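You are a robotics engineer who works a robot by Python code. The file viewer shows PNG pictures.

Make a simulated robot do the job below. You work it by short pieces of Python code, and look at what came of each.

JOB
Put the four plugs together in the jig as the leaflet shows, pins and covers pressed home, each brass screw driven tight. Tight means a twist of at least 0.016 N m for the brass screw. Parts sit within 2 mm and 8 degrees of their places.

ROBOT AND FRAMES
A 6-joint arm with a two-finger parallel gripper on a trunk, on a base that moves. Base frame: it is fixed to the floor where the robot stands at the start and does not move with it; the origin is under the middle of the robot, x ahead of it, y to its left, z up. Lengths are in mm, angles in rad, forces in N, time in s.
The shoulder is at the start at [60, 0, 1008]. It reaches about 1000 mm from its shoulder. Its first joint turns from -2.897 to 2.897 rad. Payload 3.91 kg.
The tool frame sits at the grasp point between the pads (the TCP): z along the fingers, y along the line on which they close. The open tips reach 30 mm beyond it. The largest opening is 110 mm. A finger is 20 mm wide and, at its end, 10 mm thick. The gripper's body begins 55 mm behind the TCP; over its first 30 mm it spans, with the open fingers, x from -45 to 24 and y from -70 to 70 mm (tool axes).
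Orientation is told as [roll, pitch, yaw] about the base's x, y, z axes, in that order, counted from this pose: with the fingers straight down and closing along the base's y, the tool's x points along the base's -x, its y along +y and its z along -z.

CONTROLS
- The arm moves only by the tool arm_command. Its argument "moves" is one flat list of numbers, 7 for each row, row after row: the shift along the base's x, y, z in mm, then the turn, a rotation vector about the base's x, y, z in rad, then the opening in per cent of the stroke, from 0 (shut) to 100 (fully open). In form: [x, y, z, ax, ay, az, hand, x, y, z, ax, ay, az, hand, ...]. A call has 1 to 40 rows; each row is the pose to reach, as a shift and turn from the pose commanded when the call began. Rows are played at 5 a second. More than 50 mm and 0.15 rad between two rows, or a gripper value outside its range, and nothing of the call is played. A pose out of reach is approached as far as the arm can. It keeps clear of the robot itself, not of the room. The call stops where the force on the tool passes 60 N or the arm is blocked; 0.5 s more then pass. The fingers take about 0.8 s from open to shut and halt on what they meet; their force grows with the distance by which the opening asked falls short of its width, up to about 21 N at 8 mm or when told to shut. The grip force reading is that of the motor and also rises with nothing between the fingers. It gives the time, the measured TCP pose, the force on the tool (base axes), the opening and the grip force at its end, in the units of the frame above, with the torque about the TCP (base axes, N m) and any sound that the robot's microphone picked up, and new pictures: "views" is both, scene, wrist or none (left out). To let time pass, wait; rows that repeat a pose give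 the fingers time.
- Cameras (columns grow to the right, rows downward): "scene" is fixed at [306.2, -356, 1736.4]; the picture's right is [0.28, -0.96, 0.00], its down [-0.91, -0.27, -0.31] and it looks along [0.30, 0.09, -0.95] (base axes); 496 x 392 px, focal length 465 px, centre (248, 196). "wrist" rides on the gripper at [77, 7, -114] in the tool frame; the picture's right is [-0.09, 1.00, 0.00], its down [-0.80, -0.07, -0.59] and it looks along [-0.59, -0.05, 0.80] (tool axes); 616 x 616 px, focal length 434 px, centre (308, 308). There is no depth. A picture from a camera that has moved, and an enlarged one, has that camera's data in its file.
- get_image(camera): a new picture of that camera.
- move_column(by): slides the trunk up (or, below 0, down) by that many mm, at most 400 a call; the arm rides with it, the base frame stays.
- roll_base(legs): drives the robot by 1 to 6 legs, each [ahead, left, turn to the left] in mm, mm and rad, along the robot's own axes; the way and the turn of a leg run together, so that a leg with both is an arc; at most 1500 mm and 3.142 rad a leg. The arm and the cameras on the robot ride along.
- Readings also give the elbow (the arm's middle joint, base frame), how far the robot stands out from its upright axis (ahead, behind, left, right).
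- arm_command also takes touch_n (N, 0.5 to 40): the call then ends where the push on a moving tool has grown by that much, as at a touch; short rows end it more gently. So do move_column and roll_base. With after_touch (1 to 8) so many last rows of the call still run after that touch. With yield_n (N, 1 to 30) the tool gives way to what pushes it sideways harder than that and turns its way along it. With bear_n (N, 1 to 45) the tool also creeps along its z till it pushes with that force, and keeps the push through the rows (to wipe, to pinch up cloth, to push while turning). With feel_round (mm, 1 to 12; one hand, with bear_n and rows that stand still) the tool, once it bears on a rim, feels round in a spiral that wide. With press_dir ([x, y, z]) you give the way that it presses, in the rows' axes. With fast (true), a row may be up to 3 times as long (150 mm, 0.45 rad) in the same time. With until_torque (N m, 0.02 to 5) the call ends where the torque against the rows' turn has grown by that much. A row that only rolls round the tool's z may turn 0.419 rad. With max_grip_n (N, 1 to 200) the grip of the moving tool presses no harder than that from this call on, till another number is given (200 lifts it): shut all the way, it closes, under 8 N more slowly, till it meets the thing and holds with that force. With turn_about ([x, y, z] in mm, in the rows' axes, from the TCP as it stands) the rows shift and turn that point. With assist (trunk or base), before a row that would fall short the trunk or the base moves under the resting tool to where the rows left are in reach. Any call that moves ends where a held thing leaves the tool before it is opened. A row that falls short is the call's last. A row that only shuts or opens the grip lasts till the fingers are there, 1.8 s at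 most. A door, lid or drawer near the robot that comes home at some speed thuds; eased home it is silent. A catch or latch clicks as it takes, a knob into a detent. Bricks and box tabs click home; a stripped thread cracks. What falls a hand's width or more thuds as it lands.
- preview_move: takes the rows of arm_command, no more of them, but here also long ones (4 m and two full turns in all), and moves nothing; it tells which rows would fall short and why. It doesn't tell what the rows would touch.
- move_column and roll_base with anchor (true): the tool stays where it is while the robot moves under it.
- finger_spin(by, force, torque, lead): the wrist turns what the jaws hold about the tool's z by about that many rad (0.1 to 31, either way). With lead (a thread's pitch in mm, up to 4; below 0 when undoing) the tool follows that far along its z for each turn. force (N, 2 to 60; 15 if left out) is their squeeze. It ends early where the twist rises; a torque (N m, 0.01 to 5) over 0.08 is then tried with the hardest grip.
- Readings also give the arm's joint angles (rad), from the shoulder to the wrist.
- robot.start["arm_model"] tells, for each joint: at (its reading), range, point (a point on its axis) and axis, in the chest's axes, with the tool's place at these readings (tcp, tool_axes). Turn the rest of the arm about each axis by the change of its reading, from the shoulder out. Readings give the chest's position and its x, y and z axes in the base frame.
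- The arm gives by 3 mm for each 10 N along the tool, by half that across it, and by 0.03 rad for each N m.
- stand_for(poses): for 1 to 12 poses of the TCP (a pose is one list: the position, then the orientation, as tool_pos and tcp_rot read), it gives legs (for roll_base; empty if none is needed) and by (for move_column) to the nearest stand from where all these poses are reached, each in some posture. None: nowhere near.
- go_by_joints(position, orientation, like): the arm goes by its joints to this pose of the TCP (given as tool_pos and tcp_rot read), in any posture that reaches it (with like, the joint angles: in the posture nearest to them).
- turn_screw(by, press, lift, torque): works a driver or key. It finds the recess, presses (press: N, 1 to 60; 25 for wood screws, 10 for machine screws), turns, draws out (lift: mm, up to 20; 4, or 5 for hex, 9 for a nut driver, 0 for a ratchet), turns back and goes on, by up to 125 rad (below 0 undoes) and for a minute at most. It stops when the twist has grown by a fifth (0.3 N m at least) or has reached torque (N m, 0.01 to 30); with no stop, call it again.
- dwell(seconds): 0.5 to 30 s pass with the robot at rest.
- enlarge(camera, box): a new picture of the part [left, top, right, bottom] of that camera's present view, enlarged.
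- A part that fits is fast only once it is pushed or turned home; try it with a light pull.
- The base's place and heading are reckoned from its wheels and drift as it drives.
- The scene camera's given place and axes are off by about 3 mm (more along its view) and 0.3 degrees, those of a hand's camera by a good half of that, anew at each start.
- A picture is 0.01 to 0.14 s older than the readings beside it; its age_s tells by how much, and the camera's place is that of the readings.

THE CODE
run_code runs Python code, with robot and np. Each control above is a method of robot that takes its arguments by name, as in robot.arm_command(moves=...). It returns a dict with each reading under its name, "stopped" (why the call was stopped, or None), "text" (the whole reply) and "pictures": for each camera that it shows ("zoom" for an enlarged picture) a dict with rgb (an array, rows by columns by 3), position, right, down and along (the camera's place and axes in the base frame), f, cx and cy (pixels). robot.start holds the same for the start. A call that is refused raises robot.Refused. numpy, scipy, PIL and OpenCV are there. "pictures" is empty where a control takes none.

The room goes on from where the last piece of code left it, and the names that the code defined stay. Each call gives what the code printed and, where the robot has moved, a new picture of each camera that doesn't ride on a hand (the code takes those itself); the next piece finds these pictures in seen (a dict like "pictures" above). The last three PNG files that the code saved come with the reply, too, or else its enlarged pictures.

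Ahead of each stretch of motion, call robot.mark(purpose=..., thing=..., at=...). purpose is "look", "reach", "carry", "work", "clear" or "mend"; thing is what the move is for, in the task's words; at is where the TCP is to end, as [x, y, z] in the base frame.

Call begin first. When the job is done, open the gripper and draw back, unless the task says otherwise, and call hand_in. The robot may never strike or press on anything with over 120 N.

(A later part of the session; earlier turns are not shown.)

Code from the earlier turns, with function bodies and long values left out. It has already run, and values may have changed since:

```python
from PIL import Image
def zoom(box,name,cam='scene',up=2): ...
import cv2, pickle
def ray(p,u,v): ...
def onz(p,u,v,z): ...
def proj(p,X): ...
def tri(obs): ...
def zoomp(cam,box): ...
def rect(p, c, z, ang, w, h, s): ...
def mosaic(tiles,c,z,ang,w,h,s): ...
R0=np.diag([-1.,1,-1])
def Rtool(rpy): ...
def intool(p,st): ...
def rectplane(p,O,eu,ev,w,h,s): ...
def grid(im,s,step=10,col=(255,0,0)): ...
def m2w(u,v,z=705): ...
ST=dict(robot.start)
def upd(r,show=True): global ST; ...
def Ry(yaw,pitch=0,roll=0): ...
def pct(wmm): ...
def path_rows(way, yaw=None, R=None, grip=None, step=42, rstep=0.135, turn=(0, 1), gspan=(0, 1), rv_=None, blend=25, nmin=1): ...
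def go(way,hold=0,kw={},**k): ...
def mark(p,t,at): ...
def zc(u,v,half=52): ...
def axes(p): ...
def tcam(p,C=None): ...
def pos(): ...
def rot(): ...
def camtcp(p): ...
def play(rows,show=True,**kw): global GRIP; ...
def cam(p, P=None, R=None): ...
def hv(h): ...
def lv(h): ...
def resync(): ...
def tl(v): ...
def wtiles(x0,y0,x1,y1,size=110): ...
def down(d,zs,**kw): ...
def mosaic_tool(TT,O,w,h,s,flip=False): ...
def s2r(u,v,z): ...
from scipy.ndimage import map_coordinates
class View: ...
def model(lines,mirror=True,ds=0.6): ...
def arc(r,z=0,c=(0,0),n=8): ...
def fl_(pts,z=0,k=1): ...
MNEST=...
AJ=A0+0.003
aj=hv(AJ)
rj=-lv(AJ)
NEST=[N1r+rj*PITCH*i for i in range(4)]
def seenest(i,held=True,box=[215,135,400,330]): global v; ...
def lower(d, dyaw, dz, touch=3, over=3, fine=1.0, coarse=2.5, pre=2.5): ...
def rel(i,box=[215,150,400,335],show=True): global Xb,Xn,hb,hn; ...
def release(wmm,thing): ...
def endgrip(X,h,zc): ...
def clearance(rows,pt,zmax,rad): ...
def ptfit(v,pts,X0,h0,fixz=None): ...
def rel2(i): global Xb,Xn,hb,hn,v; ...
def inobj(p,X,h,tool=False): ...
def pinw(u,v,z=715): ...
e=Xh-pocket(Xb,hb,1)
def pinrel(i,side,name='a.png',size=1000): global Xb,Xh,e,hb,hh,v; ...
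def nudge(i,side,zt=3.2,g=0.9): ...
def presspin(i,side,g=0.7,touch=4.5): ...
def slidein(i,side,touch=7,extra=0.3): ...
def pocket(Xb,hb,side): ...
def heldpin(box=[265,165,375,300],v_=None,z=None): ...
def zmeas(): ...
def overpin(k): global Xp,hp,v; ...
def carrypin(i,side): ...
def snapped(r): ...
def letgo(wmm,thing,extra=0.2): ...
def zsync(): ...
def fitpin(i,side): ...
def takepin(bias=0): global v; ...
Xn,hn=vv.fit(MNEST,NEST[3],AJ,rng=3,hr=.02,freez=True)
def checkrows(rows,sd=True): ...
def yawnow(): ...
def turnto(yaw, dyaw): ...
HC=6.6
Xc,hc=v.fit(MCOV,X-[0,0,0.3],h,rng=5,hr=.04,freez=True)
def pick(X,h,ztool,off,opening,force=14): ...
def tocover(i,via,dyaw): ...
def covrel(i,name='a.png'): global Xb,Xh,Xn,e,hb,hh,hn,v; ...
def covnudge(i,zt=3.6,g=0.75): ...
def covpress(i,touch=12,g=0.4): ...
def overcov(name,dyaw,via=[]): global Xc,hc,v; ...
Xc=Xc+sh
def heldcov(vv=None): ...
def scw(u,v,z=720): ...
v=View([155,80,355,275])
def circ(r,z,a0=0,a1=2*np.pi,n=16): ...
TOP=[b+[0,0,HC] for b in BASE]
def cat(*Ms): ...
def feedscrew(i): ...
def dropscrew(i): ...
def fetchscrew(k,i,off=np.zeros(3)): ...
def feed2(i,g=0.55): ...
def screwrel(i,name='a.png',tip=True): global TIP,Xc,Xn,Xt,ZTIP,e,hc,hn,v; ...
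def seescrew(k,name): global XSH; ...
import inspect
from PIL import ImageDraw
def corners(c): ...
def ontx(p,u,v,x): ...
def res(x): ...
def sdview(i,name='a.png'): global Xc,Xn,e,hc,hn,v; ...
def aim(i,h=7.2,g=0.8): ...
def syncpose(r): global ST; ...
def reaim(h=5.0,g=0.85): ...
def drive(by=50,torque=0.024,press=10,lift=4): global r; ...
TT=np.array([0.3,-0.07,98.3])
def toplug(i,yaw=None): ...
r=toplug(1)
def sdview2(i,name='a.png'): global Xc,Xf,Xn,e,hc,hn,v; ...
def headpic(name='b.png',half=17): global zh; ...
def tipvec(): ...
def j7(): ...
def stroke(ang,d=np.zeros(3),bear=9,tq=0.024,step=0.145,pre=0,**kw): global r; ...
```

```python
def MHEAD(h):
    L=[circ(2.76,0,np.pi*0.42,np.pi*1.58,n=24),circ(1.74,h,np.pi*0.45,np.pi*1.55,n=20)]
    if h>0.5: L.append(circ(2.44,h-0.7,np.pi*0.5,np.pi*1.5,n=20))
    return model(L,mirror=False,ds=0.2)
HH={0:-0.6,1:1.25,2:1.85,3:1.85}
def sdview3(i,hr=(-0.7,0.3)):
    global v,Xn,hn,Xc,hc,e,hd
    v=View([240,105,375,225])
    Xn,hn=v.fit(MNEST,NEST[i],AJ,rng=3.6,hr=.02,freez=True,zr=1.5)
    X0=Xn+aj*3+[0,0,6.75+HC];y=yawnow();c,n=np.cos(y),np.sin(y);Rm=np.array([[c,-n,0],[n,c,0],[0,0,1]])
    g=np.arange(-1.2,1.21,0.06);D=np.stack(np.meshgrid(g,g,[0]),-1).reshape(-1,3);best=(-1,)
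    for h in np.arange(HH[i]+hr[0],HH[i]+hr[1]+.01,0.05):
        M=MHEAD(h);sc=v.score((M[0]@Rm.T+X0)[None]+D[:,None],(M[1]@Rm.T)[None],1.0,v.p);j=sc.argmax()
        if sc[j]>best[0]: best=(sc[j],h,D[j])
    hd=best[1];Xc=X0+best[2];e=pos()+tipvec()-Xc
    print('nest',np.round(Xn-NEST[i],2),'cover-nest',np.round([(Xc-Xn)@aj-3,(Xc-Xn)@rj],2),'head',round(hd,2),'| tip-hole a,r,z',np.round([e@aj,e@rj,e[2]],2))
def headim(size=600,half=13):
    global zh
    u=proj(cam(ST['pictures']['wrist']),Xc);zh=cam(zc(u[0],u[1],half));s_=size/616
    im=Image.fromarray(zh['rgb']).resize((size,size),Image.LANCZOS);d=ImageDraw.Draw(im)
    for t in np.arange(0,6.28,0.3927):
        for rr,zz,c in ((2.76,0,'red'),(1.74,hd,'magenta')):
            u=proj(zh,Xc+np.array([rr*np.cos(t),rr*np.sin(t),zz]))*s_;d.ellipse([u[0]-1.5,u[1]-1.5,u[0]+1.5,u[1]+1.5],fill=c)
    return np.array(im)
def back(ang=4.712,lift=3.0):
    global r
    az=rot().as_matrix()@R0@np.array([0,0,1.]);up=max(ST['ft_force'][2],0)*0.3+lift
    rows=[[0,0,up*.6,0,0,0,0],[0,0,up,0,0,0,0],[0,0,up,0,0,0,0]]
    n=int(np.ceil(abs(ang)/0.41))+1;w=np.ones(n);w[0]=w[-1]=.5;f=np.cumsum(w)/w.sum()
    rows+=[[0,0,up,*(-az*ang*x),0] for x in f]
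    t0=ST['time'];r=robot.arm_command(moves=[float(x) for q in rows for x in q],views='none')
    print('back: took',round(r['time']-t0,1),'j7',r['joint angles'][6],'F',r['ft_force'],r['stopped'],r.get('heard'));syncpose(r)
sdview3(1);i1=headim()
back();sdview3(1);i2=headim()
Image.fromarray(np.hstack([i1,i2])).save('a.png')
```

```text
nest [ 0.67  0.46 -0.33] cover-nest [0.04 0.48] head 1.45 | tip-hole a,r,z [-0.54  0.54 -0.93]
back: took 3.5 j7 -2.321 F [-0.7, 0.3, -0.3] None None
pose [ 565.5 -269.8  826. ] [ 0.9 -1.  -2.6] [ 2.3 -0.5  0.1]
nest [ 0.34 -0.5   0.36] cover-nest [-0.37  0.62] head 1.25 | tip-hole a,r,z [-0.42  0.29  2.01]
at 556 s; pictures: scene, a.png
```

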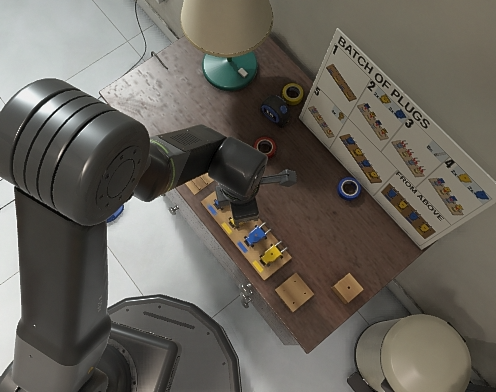

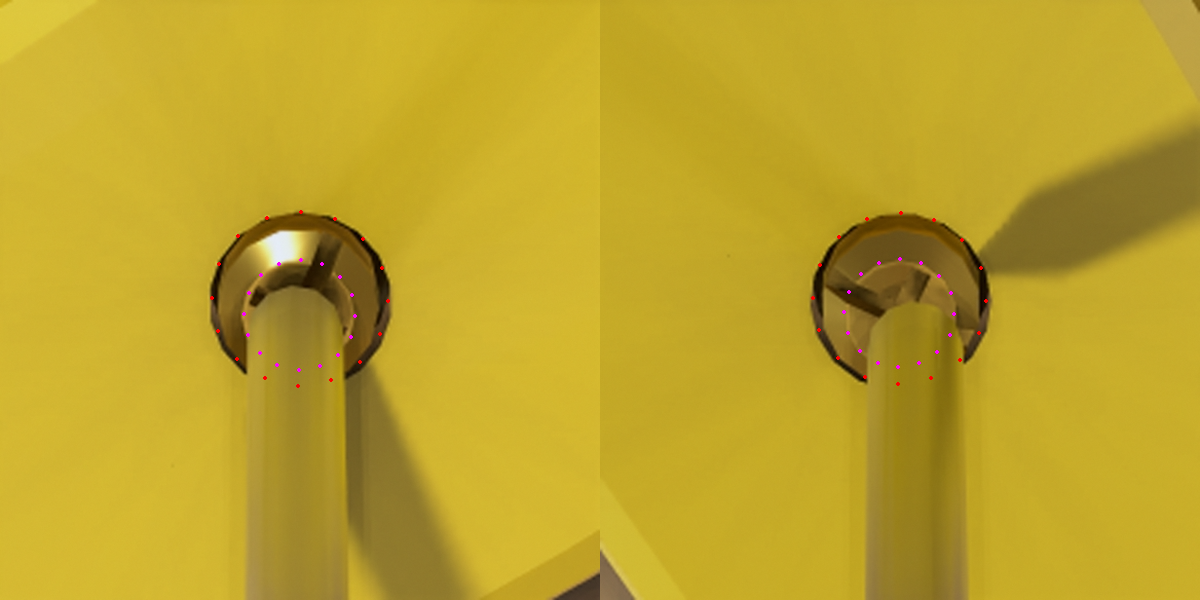

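```python
HH[1]=1.3
def fwd(i,ang=4.712,g=0.8,pre=4,**kw):
    d=-e*g;d[2]=0
    stroke(ang,d=d,pre=pre,**kw)
    sdview3(i,hr=(-0.9,0.2));return headim()
i1=fwd(1)
Image.fromarray(i1).save('a.png')
```

```text
{'stopped': None, 'time': 564.1, 'tool_pos': [565.3, -270.5, 821.2], 'tcp_rot': [-0.005, 0.012, -2.642], 'ft_force': [1.0, 0.0, 10.2], 'torque': [0.01, 0.0, -0.01], 'width': 17.1, 'grip_force': 21.6, "joints allow a turn about the tool's z of": [0.524, -5.411], 'stops so far': '1, the hardest at 87 N'} took 7.9 j7 -2.321 2.388
pose [ 566.2 -270.2  822.4] [-1.3 -0.3 -3.5] [1.1 2.1 1.5]
nest [ 1.23 -0.62  0.02] cover-nest [-0.38  0.19] head 0.5 | tip-hole a,r,z [-0.21  0.24 -1.29]
at 564 s; pictures: scene, a.png
```

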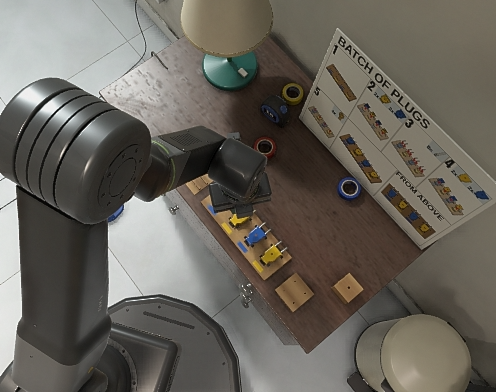

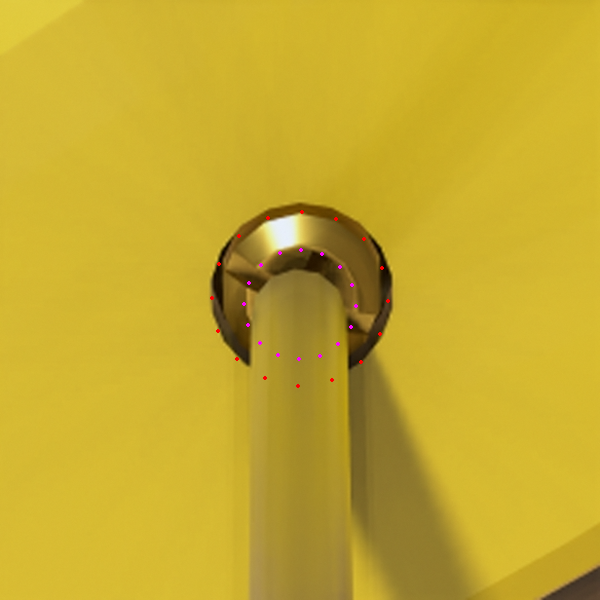

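```python
def samp(img,p,X):
    u=proj(p,X)-0.5
    return map_coordinates(img,[u[...,1],u[...,0]],order=1,mode='nearest')
def sdview3(i,hr=(-0.9,0.3)):
    global v,Xn,hn,Xc,hc,e,hd,zh,SLOT
    v=View([240,105,375,225])
    Xn,hn=v.fit(MNEST,NEST[i],AJ,rng=3.6,hr=.02,freez=True,zr=1.5)
    X0=Xn+aj*3+[0,0,6.75+HC];y=yawnow()
    u=proj(cam(ST['pictures']['wrist']),X0);zh=cam(zc(u[0],u[1],13))
    I=zh['rgb'].astype(float);dirs=lambda t:np.stack([np.cos(t+y),np.sin(t+y),0*t],-1)
    t=np.linspace(np.pi*.36,np.pi*1.64,70);U=dirs(t)
    col=np.array([np.median(samp(I[...,c],zh,X0+4.6*U)) for c in range(3)])
    Dm=np.minimum(np.linalg.norm(I-col,axis=2),55)
    g=np.arange(-1.3,1.31,0.03);D=np.stack(np.meshgrid(g,g,[0]),-1).reshape(-1,3)
    C=(X0+D)[:,None]
    sc=(samp(Dm,zh,C+2.68*U)-samp(Dm,zh,C+2.84*U)-0.5*samp(Dm,zh,C+3.0*U)).mean(1)
    Xc=X0+D[sc.argmax()]
    L=cv2.GaussianBlur(np.log(I+12),(0,0),1.0);U=dirs(np.linspace(np.pi*.62,np.pi*1.38,40))
    hs=np.arange(HH[i]+hr[0],HH[i]+hr[1]+.01,0.03)
    s2=[np.minimum(np.sqrt(sum((samp(L[...,c],zh,Xc+1.68*U+[0,0,h])-samp(L[...,c],zh,Xc+1.80*U+[0,0,h]))**2 for c in range(3))),0.35).mean() for h in hs]
    hd=hs[int(np.argmax(s2))];e=pos()+tipvec()-Xc
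    print('nest',np.round(Xn-NEST[i],2),'cover-nest',np.round([(Xc-Xn)@aj-3,(Xc-Xn)@rj],2),'head',round(hd,2),'| tip-hole a,r,z',np.round([e@aj,e@rj,e[2]],2))
sdview3(1);i1=headim()
HH[1]=0.65
back();sdview3(1,(-.4,.4));i2=headim()
Image.fromarray(np.hstack([i1,i2])).save('a.png')
```

```text
nest [ 1.22 -0.63 -0.  ] cover-nest [-0.26 -0.1 ] head 1.18 | tip-hole a,r,z [-0.32  0.53 -1.27]
back: took 3.7 j7 -2.337 F [0.4, -0.4, -0.6] None None
pose [ 567.3 -269.6  825.7] [0.3 0.4 0.5] [ 2.1 -0.3  0.2]
nest [ 1.06 -0.41  0.2 ] cover-nest [-0.33 -0.45] head 1.0 | tip-hole a,r,z [ 0.26 -0.2   1.82]
at 568 s; pictures: scene, a.png
```

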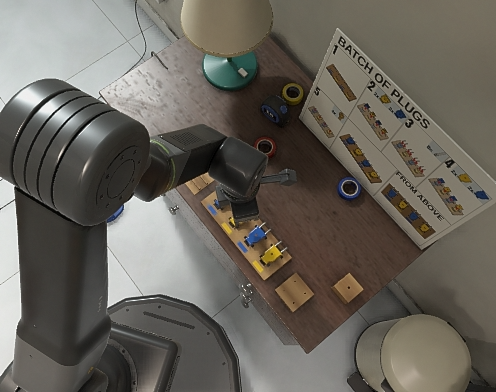

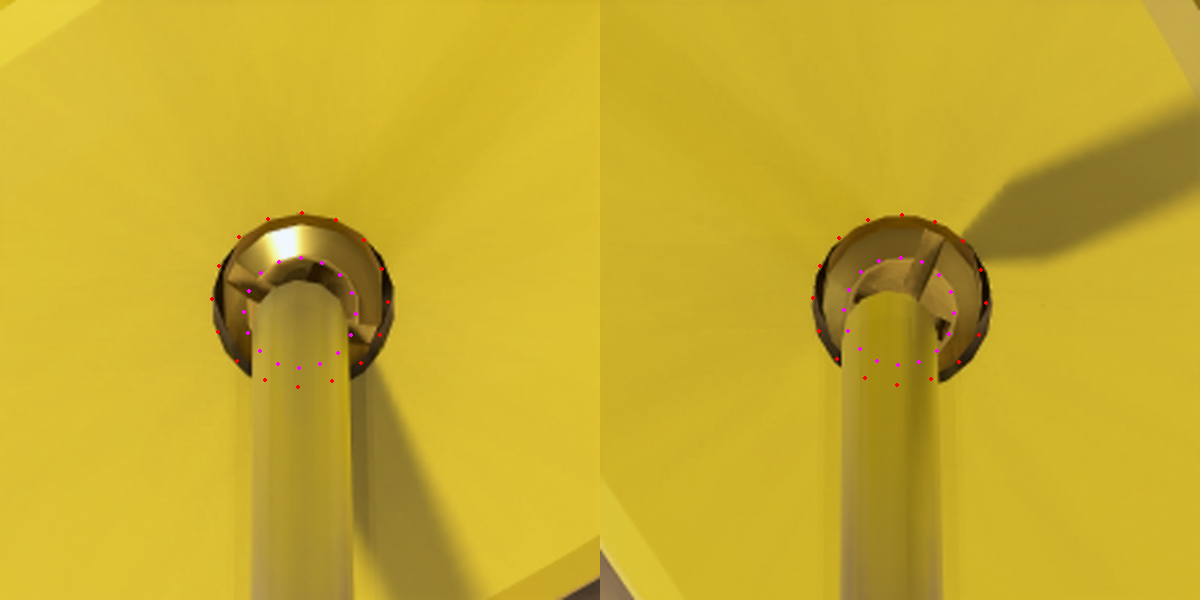

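```python
HH[1]=0.9
def cycles(i,n,last_back=True,**kw):
    ims=[]
    for c in range(n):
        if np.hypot(*e[:2])>1.3: print('off');break
        ims.append(fwd(i,**kw))
        if r['stopped'] or r.get('heard'): break
        if c<n-1 or last_back:
            back();sdview3(i,(-.9,.2));HH[i]=hd;ims.append(headim())
            if r['stopped'] or r.get('heard'): break
    ims=[x[100:500,100:500] for x in ims]
    while len(ims)>3 and len(ims)%2: ims.append(ims[0]*0)
    Image.fromarray(np.hstack(ims) if len(ims)<4 else np.vstack([np.hstack(ims[0::2]),np.hstack(ims[1::2])])).save('a.png')
cycles(1,2)
```

```text
{'stopped': None, 'time': 575.6, 'tool_pos': [565.7, -270.2, 822.9], 'tcp_rot': [-0.012, 0.023, -2.638], 'ft_force': [-0.1, -0.2, 6.4], 'torque': [-0.02, -0.01, 0.0], 'width': 17.1, 'grip_force': 21.6, "joints allow a turn about the tool's z of": [0.524, -5.236], 'stops so far': '1, the hardest at 87 N'} took 7.8 j7 -2.337 2.358
pose [ 565.7 -269.9  822.8] [ 0.6 -0.3 -1. ] [1.5 3.8 0.3]
nest [0.94 0.35 0.75] cover-nest [-0.25 -0.55] head 0.93 | tip-hole a,r,z [-0.3   0.42 -1.57]
back: took 3.7 j7 -2.368 F [-0.9, 0.7, 1.5] None None
pose [ 566.3 -270.9  823.6] [ 0.1  1.6 -3.4] [ 6.   1.4 -0.9]
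nest [ 0.31 -0.81  0.43] cover-nest [-0.25 -0.4 ] head 0.42 | tip-hole a,r,z [ 0.57 -0.48 -0.42]
{'stopped': None, 'time': 587.3, 'tool_pos': [565.9, -272.4, 821.6], 'tcp_rot': [-0.015, 0.025, -2.64], 'ft_force': [-0.1, -0.3, 9.2], 'torque': [0.01, -0.02, -0.01], 'width': 17.1, 'grip_force': 20.8, "joints allow a turn about the tool's z of": [0.524, -5.236], 'stops so far': '1, the hardest at 87 N'} took 8.0 j7 -2.368 2.347
pose [ 565.9 -271.4  821.1] [ 0.6 -1.6 -0.1] [ 3.3  2.4 -0.8]
nest [ 0.77 -0.62 -0.3 ] cover-nest [ 0.26 -0.76] head 0.63 | tip-hole a,r,z [-0.35  0.58 -2.25]
back: took 4.1 j7 -2.363 F [0.3, 0.0, -0.4] None None
pose [ 565.7 -270.7  824.2] [-0.6  0.3 -1.1] [ 2.  -1.5  0.6]
nest [0.61 0.03 0.69] cover-nest [ 0.05 -0.64] head 0.27 | tip-hole a,r,z [-0.49  0.75 -0.07]
at 591 s; pictures: scene, a.png
```

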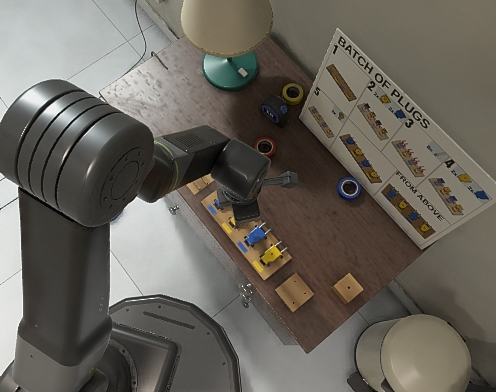

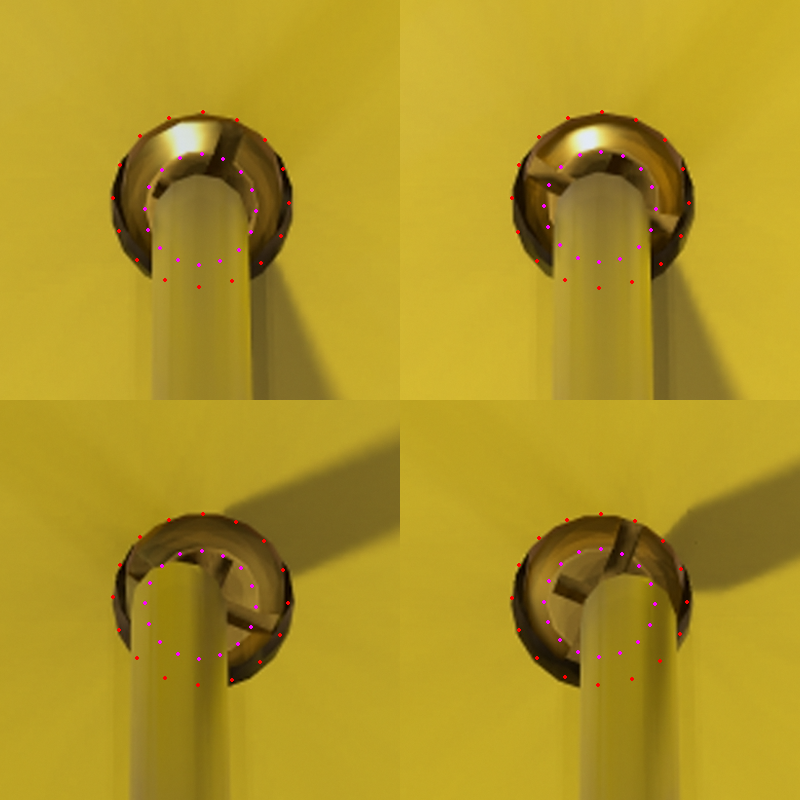

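```python
def upright(d):
    global r
    rv=(Ry(yawnow())*rot().inv()).as_rotvec()
    r=robot.arm_command(moves=[float(x) for q in ([0,0,d[2],*(rv*0.3),0],[*d,*rv,0]) for x in q],views='none',turn_about=[float(x) for x in tipvec()])
    print(r['tcp_rot'],r['ft_force']);syncpose(r)
def stroke(ang,d=np.zeros(3),bear=9,tq=0.024,step=0.145,pre=0,**kw):
    global r
    tv=tipvec();az=np.array([0,0,-1.])
    n=int(np.ceil(abs(ang)/step));rows=[[*d,0,0,0,0]]*pre
    rows=rows+[[*d,*(az*ang*k_/n),0] for k_ in range(1,n+1)]
    t0=ST['time'];j0=j7()
    if tq: kw['until_torque']=tq
    r=robot.arm_command(moves=[float(x) for q in rows for x in q],views='none',bear_n=bear,turn_about=[float(x) for x in Ry(yawnow()).as_matrix()@R0@TT],**kw)
    print('stroke:',r['stopped'],r.get('heard'),r['tool_pos'],r['tcp_rot'],'F',r['ft_force'],'T',r['torque'],'took',round(r['time']-t0,1),'j7',j0,r['joint angles'][6])
    syncpose(r)
def back(ang=4.712,lift=4.0):
    global r
    az=np.array([0,0,-1.]);up=max(ST['ft_force'][2],0)*0.3+lift
    rows=[[0,0,up*.6,0,0,0,0],[0,0,up,0,0,0,0],[0,0,up,0,0,0,0]]
    n=int(np.ceil(abs(ang)/0.41))+1;w=np.ones(n);w[0]=w[-1]=.5;f=np.cumsum(w)/w.sum()
    rows+=[[0,0,up,*(-az*ang*x),0] for x in f]
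    t0=ST['time'];r=robot.arm_command(moves=[float(x) for q in rows for x in q],views='none')
    print('back: took',round(r['time']-t0,1),'j7',r['joint angles'][6],r['tcp_rot'],'F',r['ft_force'],r['stopped'],r.get('heard'));syncpose(r)
d=-e*0.7;d[2]=1.5
upright(d);HH[1]=0.4;sdview3(1,(-.4,.4));Image.fromarray(headim()).save('a.png')
```

```text
[-0.001, 0.003, 2.069] [0.1, 0.6, 0.4]
pose [ 567.2 -267.3  825.2] [-0.7 -0.7  0.1] [2.1 2.3 0.6]
nest [-0.01 -0.34 -0.  ] cover-nest [ 0.01 -0.65] head 0.12 | tip-hole a,r,z [ 0.13 -0.56  1.6 ]
at 592 s; pictures: scene, a.png
```

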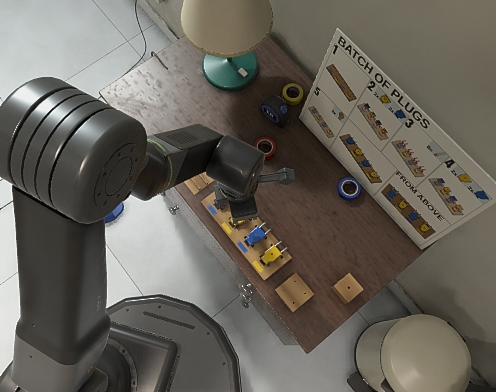

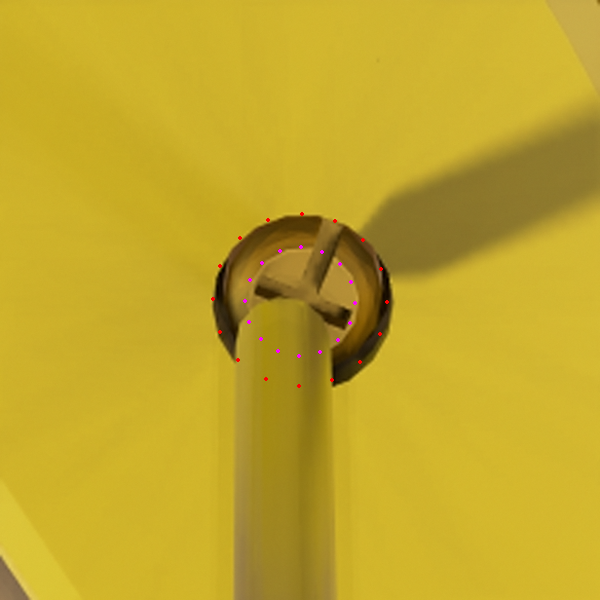

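```python
HH[1]=0.25
cycles(1,1)
```

```text
stroke: None None [567.4, -267.9, 822.8] [0.0, 0.006, -2.639] F [0.3, -0.3, 8.5] T [0.03, -0.06, -0.01] took 7.9 j7 -2.293 2.403
pose [ 567.7 -268.1  822.2] [-0.1  0.7  0.1] [1.6 2.2 2. ]
nest [0.92 0.15 0.16] cover-nest [ 0.23 -0.18] head -0.65 | tip-hole a,r,z [ 0.08 -0.74 -1.63]
back: took 3.5 j7 -2.311 [-0.007, 0.0, 2.075] F [-0.6, 0.2, -0.2] None None
pose [ 566.3 -269.5  825. ] [ 0.5  0.9 -0.7] [ 2.2 -0.4 -1. ]
nest [ 0.45 -0.91  0.44] cover-nest [ 0.   -0.24] head -0.35 | tip-hole a,r,z [-0.02  0.46  0.96]
at 604 s; pictures: scene, a.png
```

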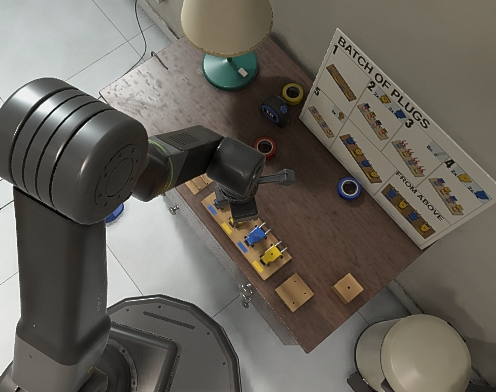

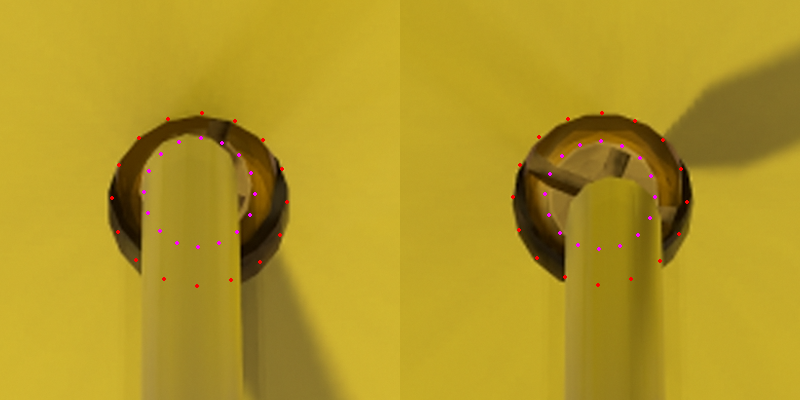

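```python
HH[1]=-0.3
i1=fwd(1,ang=2.4,step=0.07)
Image.fromarray(i1).save('a.png')
```

```text
stroke: stopped in row 11: the torque grew by the amount asked; the commanded pose is now the measured one None [567.0, -268.0, 822.1] [-0.006, 0.002, 1.669] F [0.9, -0.2, 1.7] T [-0.02, -0.03, -0.01] took 3.1 j7 -2.311 -1.899
pose [ 566.5 -268.   821.9] [ 1.7  0.4 -0.9] [ 2.5 -1.9 -1.4]
nest [ 0.17 -0.29  0.75] cover-nest [0.42 0.2 ] head -0.21 | tip-hole a,r,z [-0.33 -0.46 -2.45]
at 607 s; pictures: scene, a.png
```

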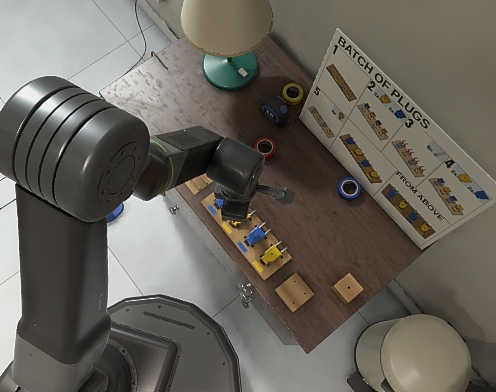

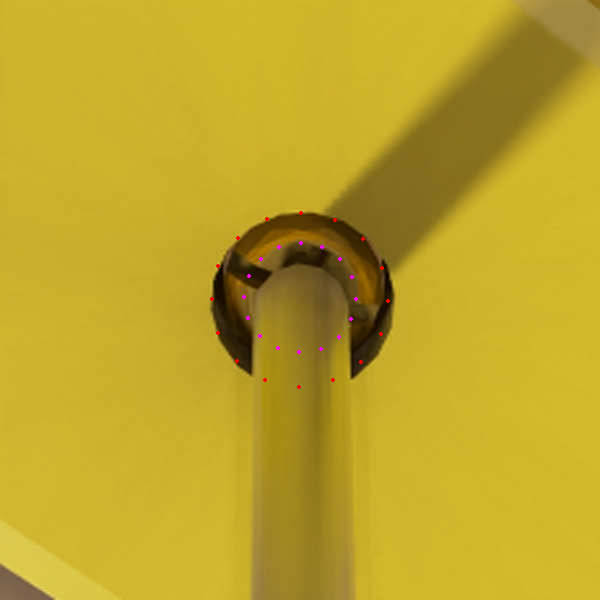

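```python
stroke(0.5,step=0.02,pre=3,tq=0.024)
sdview3(1,(-.4,.4));Image.fromarray(headim()).save('a.png')
```

```text
stroke: stopped in row 6: the torque grew by the amount asked; the commanded pose is now the measured one None [567.2, -267.9, 822.2] [-0.004, 0.003, 1.637] F [-1.0, 0.4, 0.5] T [0.1, 0.08, -0.03] took 1.8 j7 -1.899 -1.866
pose [ 567.4 -267.9  822. ] [ 0.3  0.3 -0.8] [ 3.3 -2.2  1.2]
nest [ 0.67 -0.29  0.6 ] cover-nest [0.48 0.08] head -0.64 | tip-hole a,r,z [-0.23 -0.44 -2.27]
at 608 s; pictures: scene, a.png
```

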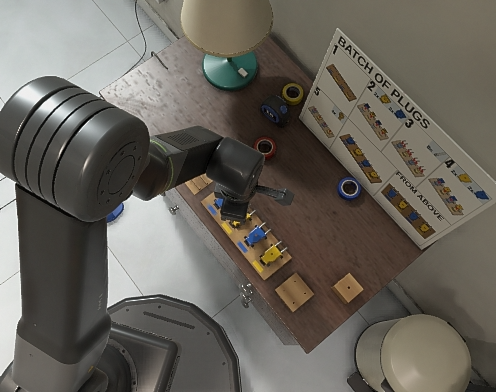

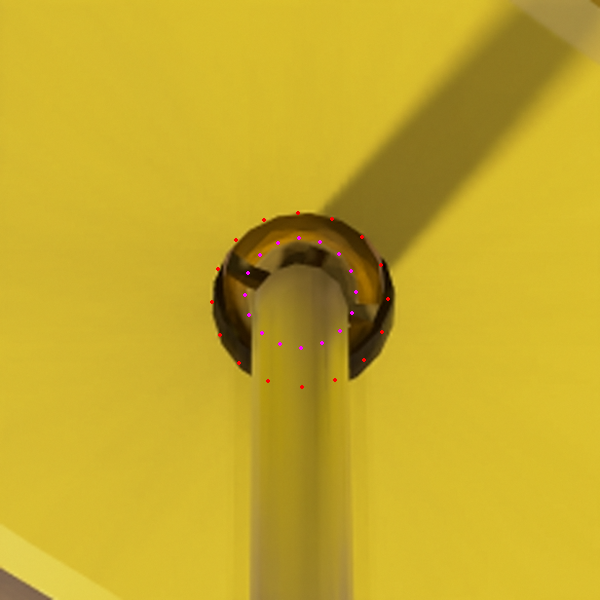

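```python
def toplug(i,yaw=None,h=5.5):
    y=yawnow() if yaw is None else yaw
    H=TOP[i]+[0.5,0,h]-Ry(y).as_matrix()@R0@TT
    mark('carry','screwdriver',H)
    p=pos();zt=837
    return go([[p[0],p[1],zt],[H[0],H[1],zt],H],yaw=y,turn=(0.2,0.9),blend=7,step=14)
r=toplug(2,1.62)
sdview3(2,(-.4,.4));v.show('b.png',1000);Image.fromarray(headim()).save('a.png')
```

```text
t 610.1 pos [534.8, -314.5, 827.9] rot [-0.009, 0.001, 1.628] F [0.6, 1.0, 0.0] w 17.1 g 20.5 stop None {}
  cmd [ 535.7 -313.3  829.1] read-cmd [-0.9 -1.2 -1.2] cam-cmd [-0.9 -0.1 -0.1] mrad [-0.5 -9.   8. ] [  0.4 -10.4   9.5]
nest [0.05 0.49 1.11] cover-nest [-0.04  0.85] head 2.23 | tip-hole a,r,z [ 0.7  -0.7   4.34]
at 610 s; pictures: scene, b.png, a.png
```

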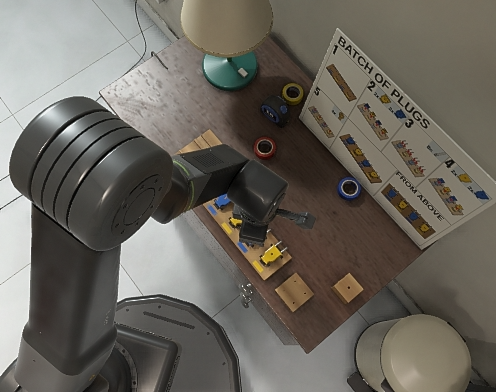

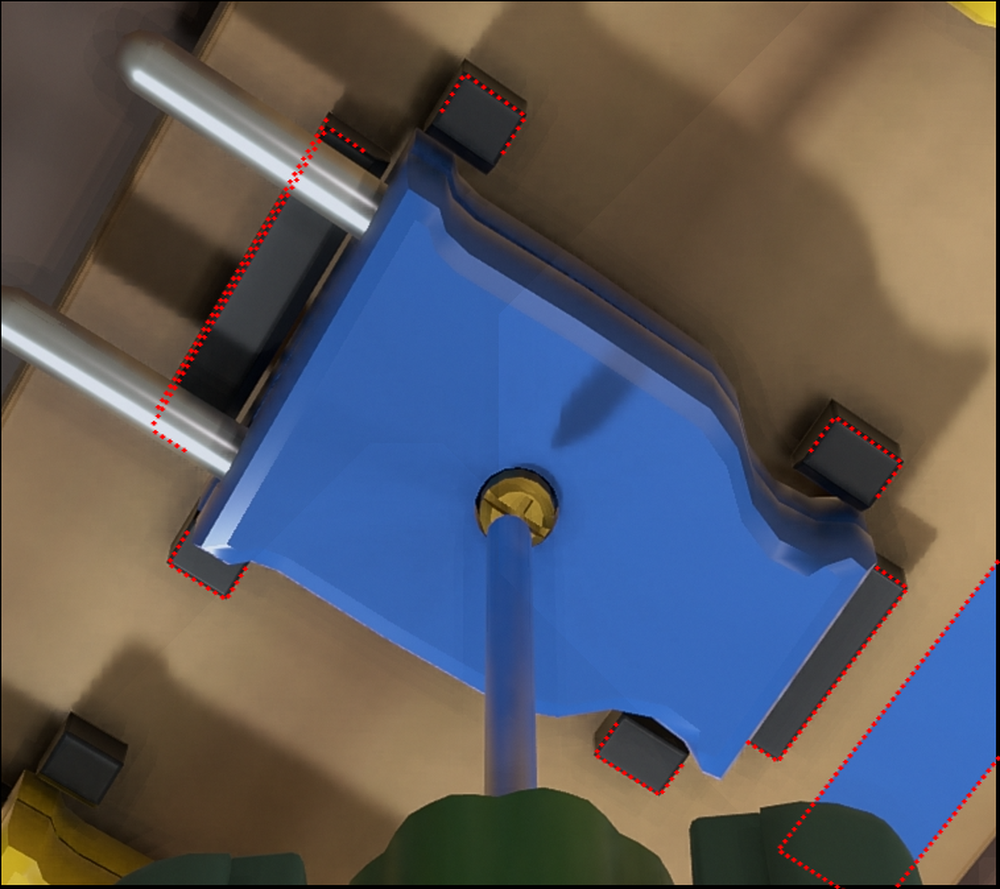

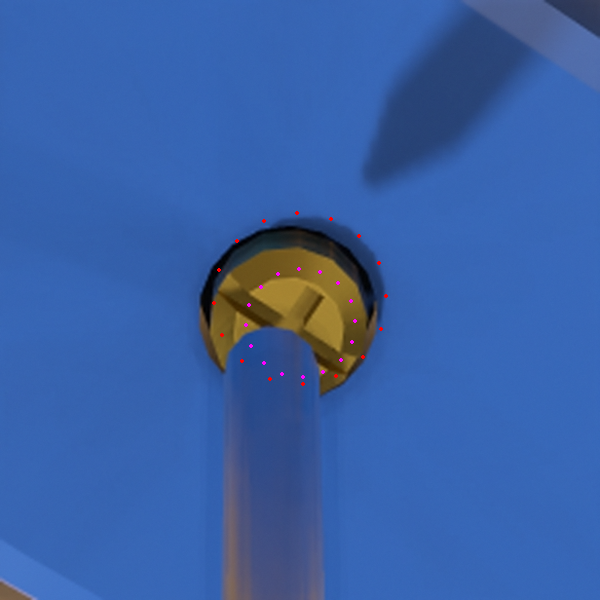

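```python
src=inspect.getsource(sdview3).replace("Dm=np.minimum(np.linalg.norm(I-col,axis=2),55)","s_=np.clip((I@col)/(col@col),0.56,1.1);Dm=np.minimum(np.linalg.norm(I-s_[...,None]*col,axis=2),30)")
exec(src)
syncpose(ST);sdview3(2,(-.4,.4));i0=headim()
def stroke(ang,d=np.zeros(3),bear=9,tq=0.024,step=0.145,pre=0,**kw):
    global r
    az=np.array([0,0,-1.]);rows=[[*d,0,0,0,0]]*pre
    if step>0.15:
        n=int(np.ceil(abs(ang)/step))+2;w=np.ones(n);w[0]=w[-1]=1/3;w[1]=w[-2]=2/3;f=np.cumsum(w)/w.sum()
    else:
        n=int(np.ceil(abs(ang)/step));f=np.arange(1,n+1)/n;kw['turn_about']=[float(x) for x in tipvec()]
    rows=rows+[[*d,*(az*ang*x),0] for x in f]
    t0=ST['time'];j0=j7()
    if tq: kw['until_torque']=tq
    r=robot.arm_command(moves=[float(x) for q in rows for x in q],views='none',bear_n=bear,**kw)
    print('stroke:',r['stopped'],r.get('heard'),r['tool_pos'],r['tcp_rot'],'F',r['ft_force'],'T',r['torque'],'took',round(r['time']-t0,1),'j7',j0,r['joint angles'][6])
    syncpose(r)
d=-e*0.7;d[2]=-0.8
upright(d);sdview3(2,(-.4,.4));i1=headim()
ims=[i0,i1]
if np.hypot(*e[:2])<1.2:
    mark('work','brass screw',pos()-[0,0,4])
    ims.append(fwd(2,step=0.25,tq=0.04))
Image.fromarray(np.hstack([x[100:500,100:500] for x in ims])).save('a.png')
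```

```text
pose [ 535.1 -313.8  827.8] [-0.1 -1.1 -1.1] [ 1.  -1.3  1.5]
nest [ 0.51 -0.02 -0.46] cover-nest [-0.03  0.4 ] head 2.05 | tip-hole a,r,z [ 0.59 -0.11  4.65]
[0.002, 0.002, 1.627] [-1.0, 0.0, -1.0]
pose [ 536.8 -313.3  828. ] [-0.3 -0.3 -3.2] [ 1.6 -2.6  0.7]
nest [ 1.13 -0.31  0.59] cover-nest [-0.01  0.42] head 2.02 | tip-hole a,r,z [ 0.23 -0.67  3.74]
stroke: None None [534.4, -312.9, 824.0] [0.003, 0.002, -3.083] F [-0.4, -0.4, 7.9] T [-0.01, 0.03, 0.0] took 5.4 j7 -1.972 2.731
pose [ 534.9 -312.8  823.2] [-0.5  0.1  0.4] [1.9 2.6 2.8]
nest [0.08 0.46 0.14] cover-nest [ 0.32 -0.47] head 1.31 | tip-hole a,r,z [-0.31  0.37 -0.57]
at 616 s; pictures: scene, a.png
```

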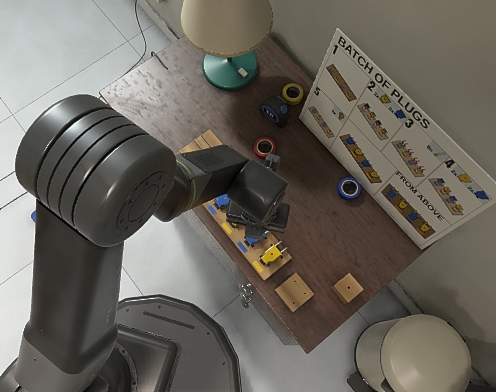

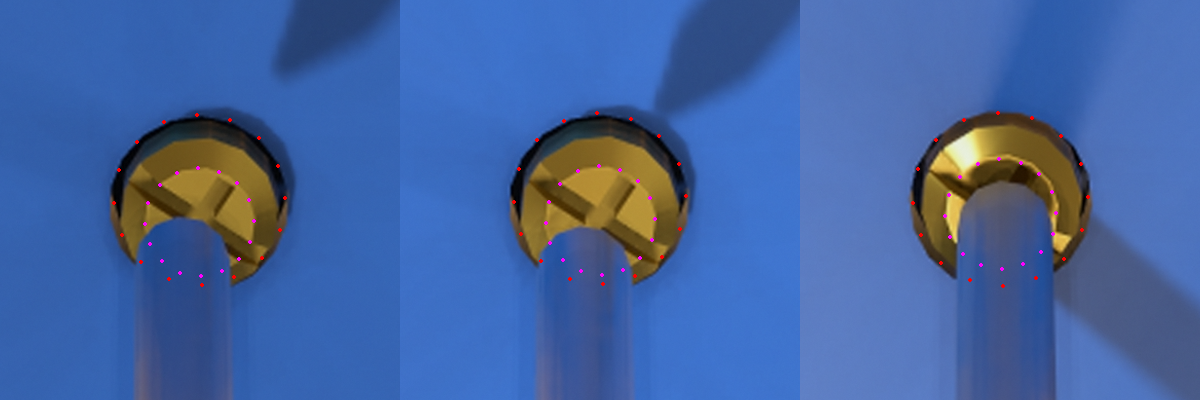

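```python
HH[2]=1.6
back();sdview3(2,(-.6,.3));HH[2]=hd
cycles(2,3,step=0.25,tq=0.03,pre=3)
```

```text
back: took 3.6 j7 -1.97 [0.007, -0.002, 1.621] F [-0.3, 0.5, -0.3] None None
pose [ 536.6 -313.4  825. ] [-0.9  1.5 -1.2] [2.3 0.4 0.1]
nest [ 0.73 -0.66  0.01] cover-nest [ 0.25 -0.57] head 1.42 | tip-hole a,r,z [-0.65  0.02  1.33]
stroke: None None [537.7, -313.6, 822.9] [0.002, -0.009, -3.087] F [-0.7, 1.1, 7.5] T [0.03, 0.15, 0.02] took 5.3 j7 -1.97 2.744
pose [ 536.9 -313.7  822.7] [ 2.2  0.5 -0.8] [-0.4  1.4  1.1]
nest [ 0.69 -0.22  0.38] cover-nest [ 0.47 -0.46] head 1.6 | tip-hole a,r,z [-0.16  0.36 -1.33]
back: took 3.8 j7 -1.97 [0.007, -0.001, 1.626] F [0.0, 0.7, -0.5] None None
pose [ 537.7 -313.2  825.5] [ 0.9 -0.8 -1.6] [-1.1 -0.6  2.4]
nest [ 0.87 -0.02  0.83] cover-nest [ 0.02 -0.74] head 0.97 | tip-hole a,r,z [0.65 0.15 1.04]
stroke: None None [537.0, -314.8, 823.3] [-0.003, -0.003, -3.087] F [1.1, 1.4, 7.3] T [0.15, -0.02, 0.0] took 5.4 j7 -1.97 2.735
pose [ 537.  -314.1  823.1] [ 0.5 -1.1 -0.7] [ 1.   2.4 -0.9]
nest [ 0.8  -0.27  0.04] cover-nest [ 0.38 -0.18] head 0.07 | tip-hole a,r,z [ 0.35 -0.43 -0.61]
back: took 3.8 j7 -1.969 [0.006, 0.0, 1.625] F [-0.3, -0.5, 0.4] None None
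pose [ 536.  -312.8  827.7] [ 0.6 -0.5  0.4] [ 2.2 -1.8  0.2]
nest [ 0.12 -0.32  1.2 ] cover-nest [ 0.33 -0.14] head 0.52 | tip-hole a,r,z [-0.67 -0.51  2.86]
stroke: None None [535.7, -312.7, 821.5] [0.006, -0.003, -3.092] F [-1.4, 1.0, 9.4] T [0.05, 0.16, -0.03] took 5.2 j7 -1.969 2.754
pose [ 536.8 -312.4  822. ] [-1.6 -0.4 -2.3] [1.5 1.  1.9]
nest [1.11 0.72 0.29] cover-nest [ 0.4  -0.41] head 0.67 | tip-hole a,r,z [-0.02  0.19 -1.9 ]
back: took 3.7 j7 -1.979 [0.002, -0.006, 1.619] F [0.8, 0.5, -0.2] None None
pose [ 536.6 -313.4  825.5] [-0.  -0.8 -0.2] [ 0.4 -1.2  0.4]
nest [0.32 0.16 0.52] cover-nest [ 0.33 -0.51] head 0.07 | tip-hole a,r,z [ 0.2  -0.23  1.32]
at 647 s; pictures: scene, a.png
```

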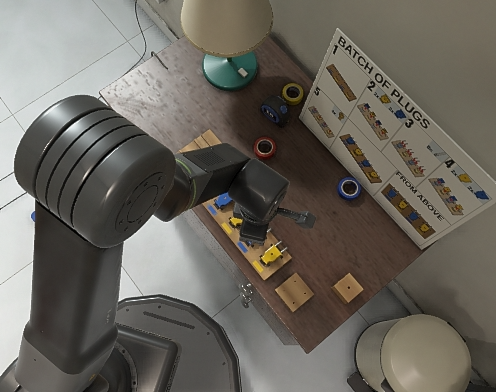

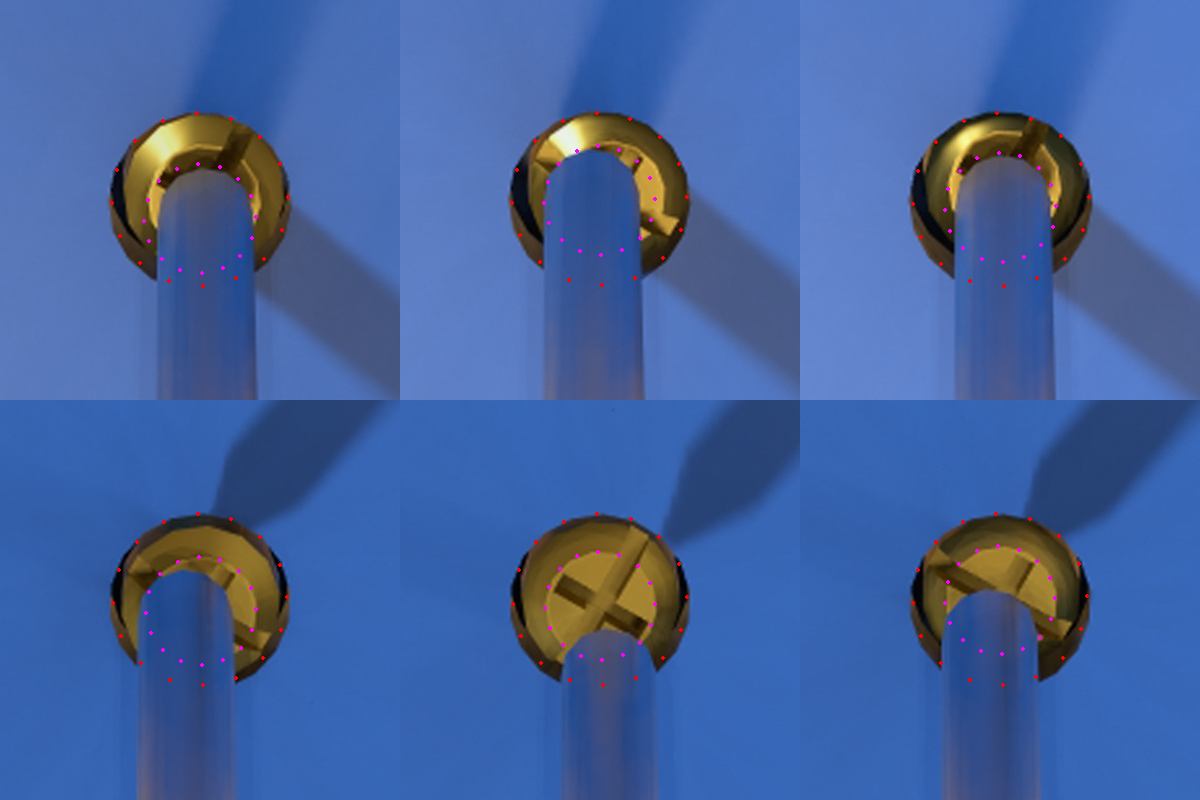

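```python
cycles(2,1,step=0.145,tq=0.024,pre=3)
ia=np.array(Image.open('a.png'))
if not r['stopped'] and not r.get('heard') and np.hypot(*e[:2])<1.2:
    ib=fwd(2,ang=2.4,step=0.07,pre=3)[100:500,100:500]
    Image.fromarray(np.hstack([ia,ib])).save('a.png')
```

```text
stroke: None None [536.4, -312.3, 821.3] [0.003, -0.005, -3.09] F [-1.5, 0.6, 8.7] T [0.09, 0.16, -0.01] took 7.6 j7 -1.979 2.749
pose [ 537.  -312.6  821.3] [-0.5  0.8 -1.2] [-0.3  2.3  3. ]
nest [0.98 0.61 0.24] cover-nest [ 0.48 -0.76] head -0.83 | tip-hole a,r,z [-0.16  0.35 -2.57]
back: took 3.6 j7 -1.977 [0.003, -0.003, 1.627] F [-0.1, 0.2, -1.2] None None
pose [ 537.6 -313.4  823.9] [ 0.6 -0.3 -1. ] [2.2 1.6 0.2]
nest [ 0.49 -0.37 -0.53] cover-nest [-0.36 -0.61] head -0.35 | tip-hole a,r,z [ 1.37 -0.73  0.77]
at 658 s; pictures: scene, a.png
```

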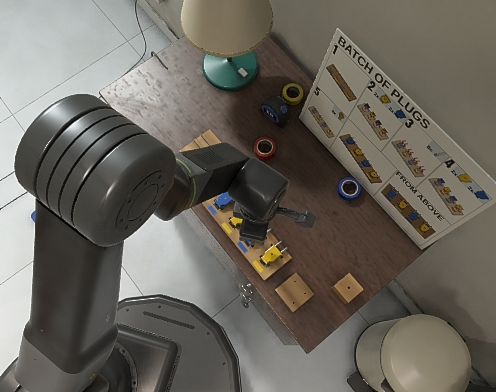

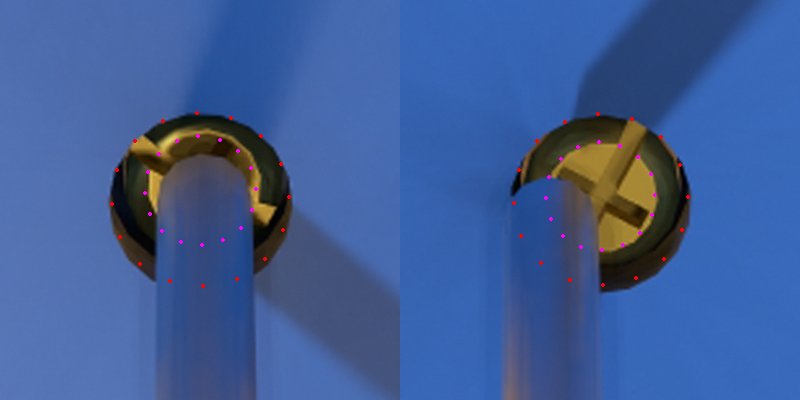

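```python
def shift(d):
    global r
    r=robot.arm_command(moves=[*map(float,d),0,0,0,0],views='none');syncpose(r)
d=-e*0.8;d[2]=0.7
shift(d);sdview3(2,(-.4,.3));ims=[headim()]
if np.hypot(*e[:2])<1.0:
    ims.append(fwd(2,ang=2.4,step=0.07,pre=3))
Image.fromarray(np.hstack(ims)).save('a.png')
```

```text
pose [ 537.1 -313.2  824.9] [-0.9 -0.1 -1.1] [ 1.7 -1.1  1.3]
nest [ 0.77 -0.13  0.25] cover-nest [-0.34 -0.63] head -0.42 | tip-hole a,r,z [ 0.69 -0.31  0.97]
stroke: stopped in row 25: the torque grew by the amount asked; the commanded pose is now the measured one None [535.8, -313.9, 822.2] [0.002, -0.002, 0.186] F [0.0, -0.1, 0.8] T [-0.03, 0.0, -0.03] took 6.0 j7 -1.977 -0.541
pose [ 536.4 -313.5  821.9] [-0.6 -0.5 -0.6] [-0.1 -4.4 -0.7]
nest [ 0.76 -0.09 -3.5 ] cover-nest [ 0.68 -0.64] head -0.32 | tip-hole a,r,z [-0.64  0.34  1.75]
at 665 s; pictures: scene, a.png
```

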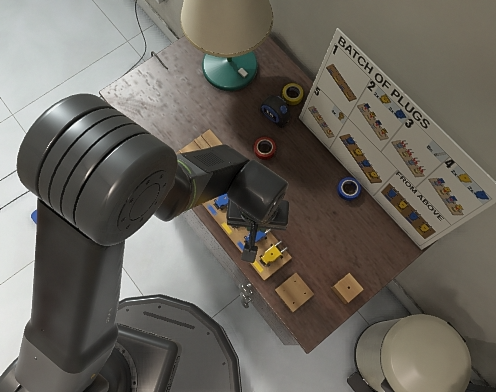

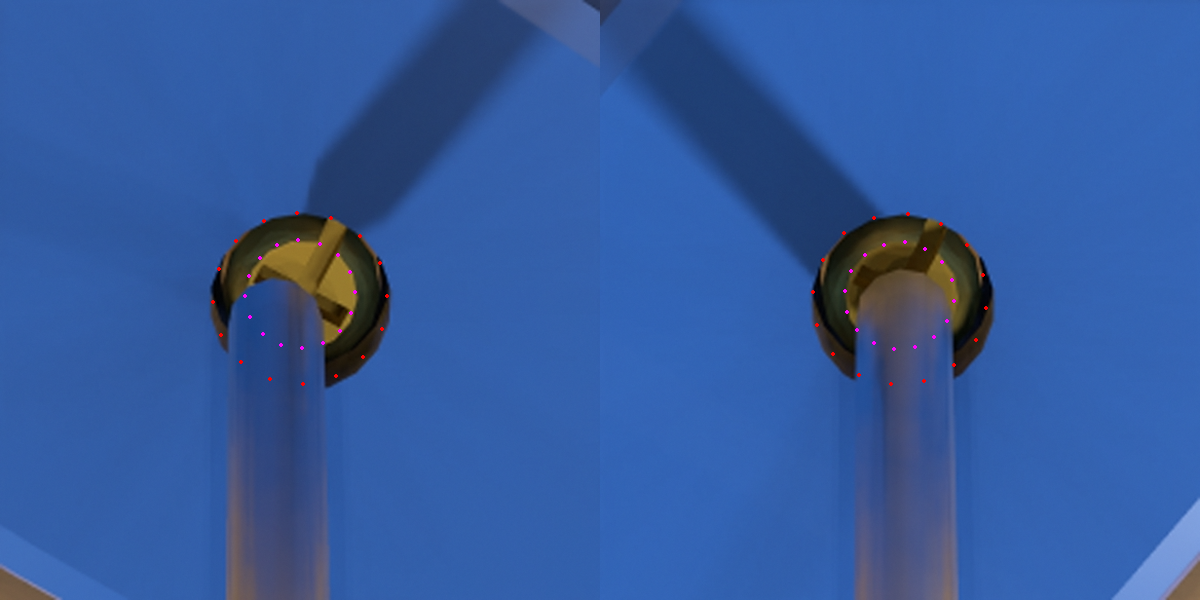

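```python
stroke(0.5,step=0.02,pre=3,tq=0.026)
sdview3(2,(-.4,.4));Image.fromarray(headim()).save('a.png')
```

```text
stroke: stopped in row 15: the torque grew by the amount asked; the commanded pose is now the measured one None [536.5, -313.5, 821.9] [0.002, 0.003, -0.043] F [-0.9, 0.5, 3.5] T [0.02, 0.09, -0.01] took 5.4 j7 -0.541 -0.312
pose [ 537.2 -313.5  821.6] [-0.8  0.3 -0.6] [-1.4 -2.1  3.2]
nest [ 0.64  0.4  -0.79] cover-nest [ 0.29 -0.04] head 0.06 | tip-hole a,r,z [ 0.36 -0.18 -1.24]
at 670 s; pictures: scene, a.png
```

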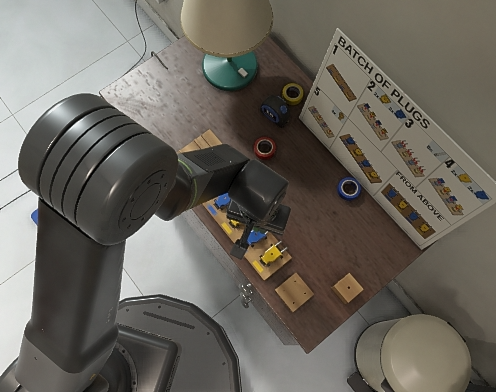

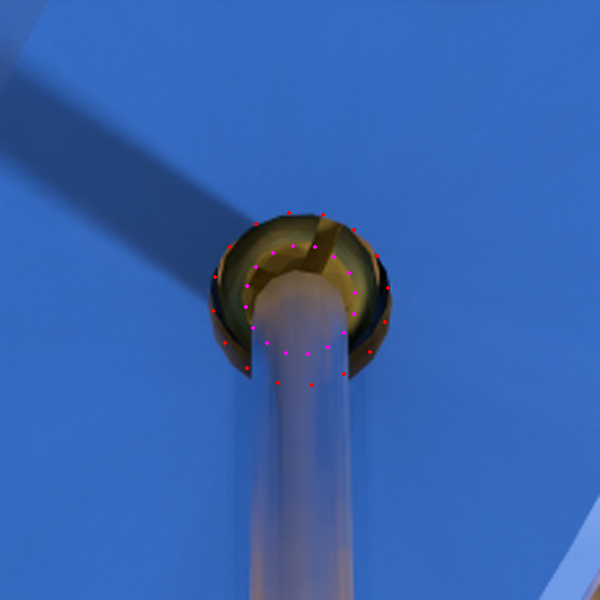

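```python
def toplug(i,yaw=None,h=5.0):
    y=yawnow() if yaw is None else yaw
    H=TOP[i]+[0.7,0,h]-Ry(y).as_matrix()@R0@TT
    mark('carry','screwdriver',H)
    p=pos();zt=837
    return go([[p[0],p[1],zt],[H[0],H[1],zt],H],yaw=y,turn=(0.16,1.0),blend=7,step=14,rstep=.148)
r=toplug(3,1.60);syncpose(r)
sdview3(3,(-.4,.4));v.show('b.png',1000);Image.fromarray(headim()).save('a.png')
```

```text
t 673.5 pos [504.2, -359.3, 828.1] rot [0.004, -0.009, 1.597] F [0.7, 0.6, 0.2] w 17.1 g 20.5 stop None {}
  cmd [ 504.4 -358.5  828.6] read-cmd [-0.2 -0.8 -0.5] cam-cmd [ 0.9 -0.   0.5] mrad [ 8.9  4.2 -3. ] [ 8.2 -0.1 -2.6]
pose [ 505.1 -358.8  828. ] [-1.2 -0.8 -1. ] [-0.7 -4.3  0.3]
nest [0.56 0.92 0.41] cover-nest [-0.06 -0.28] head 2.2 | tip-hole a,r,z [0.54 0.34 3.96]
at 674 s; pictures: scene, b.png, a.png
```

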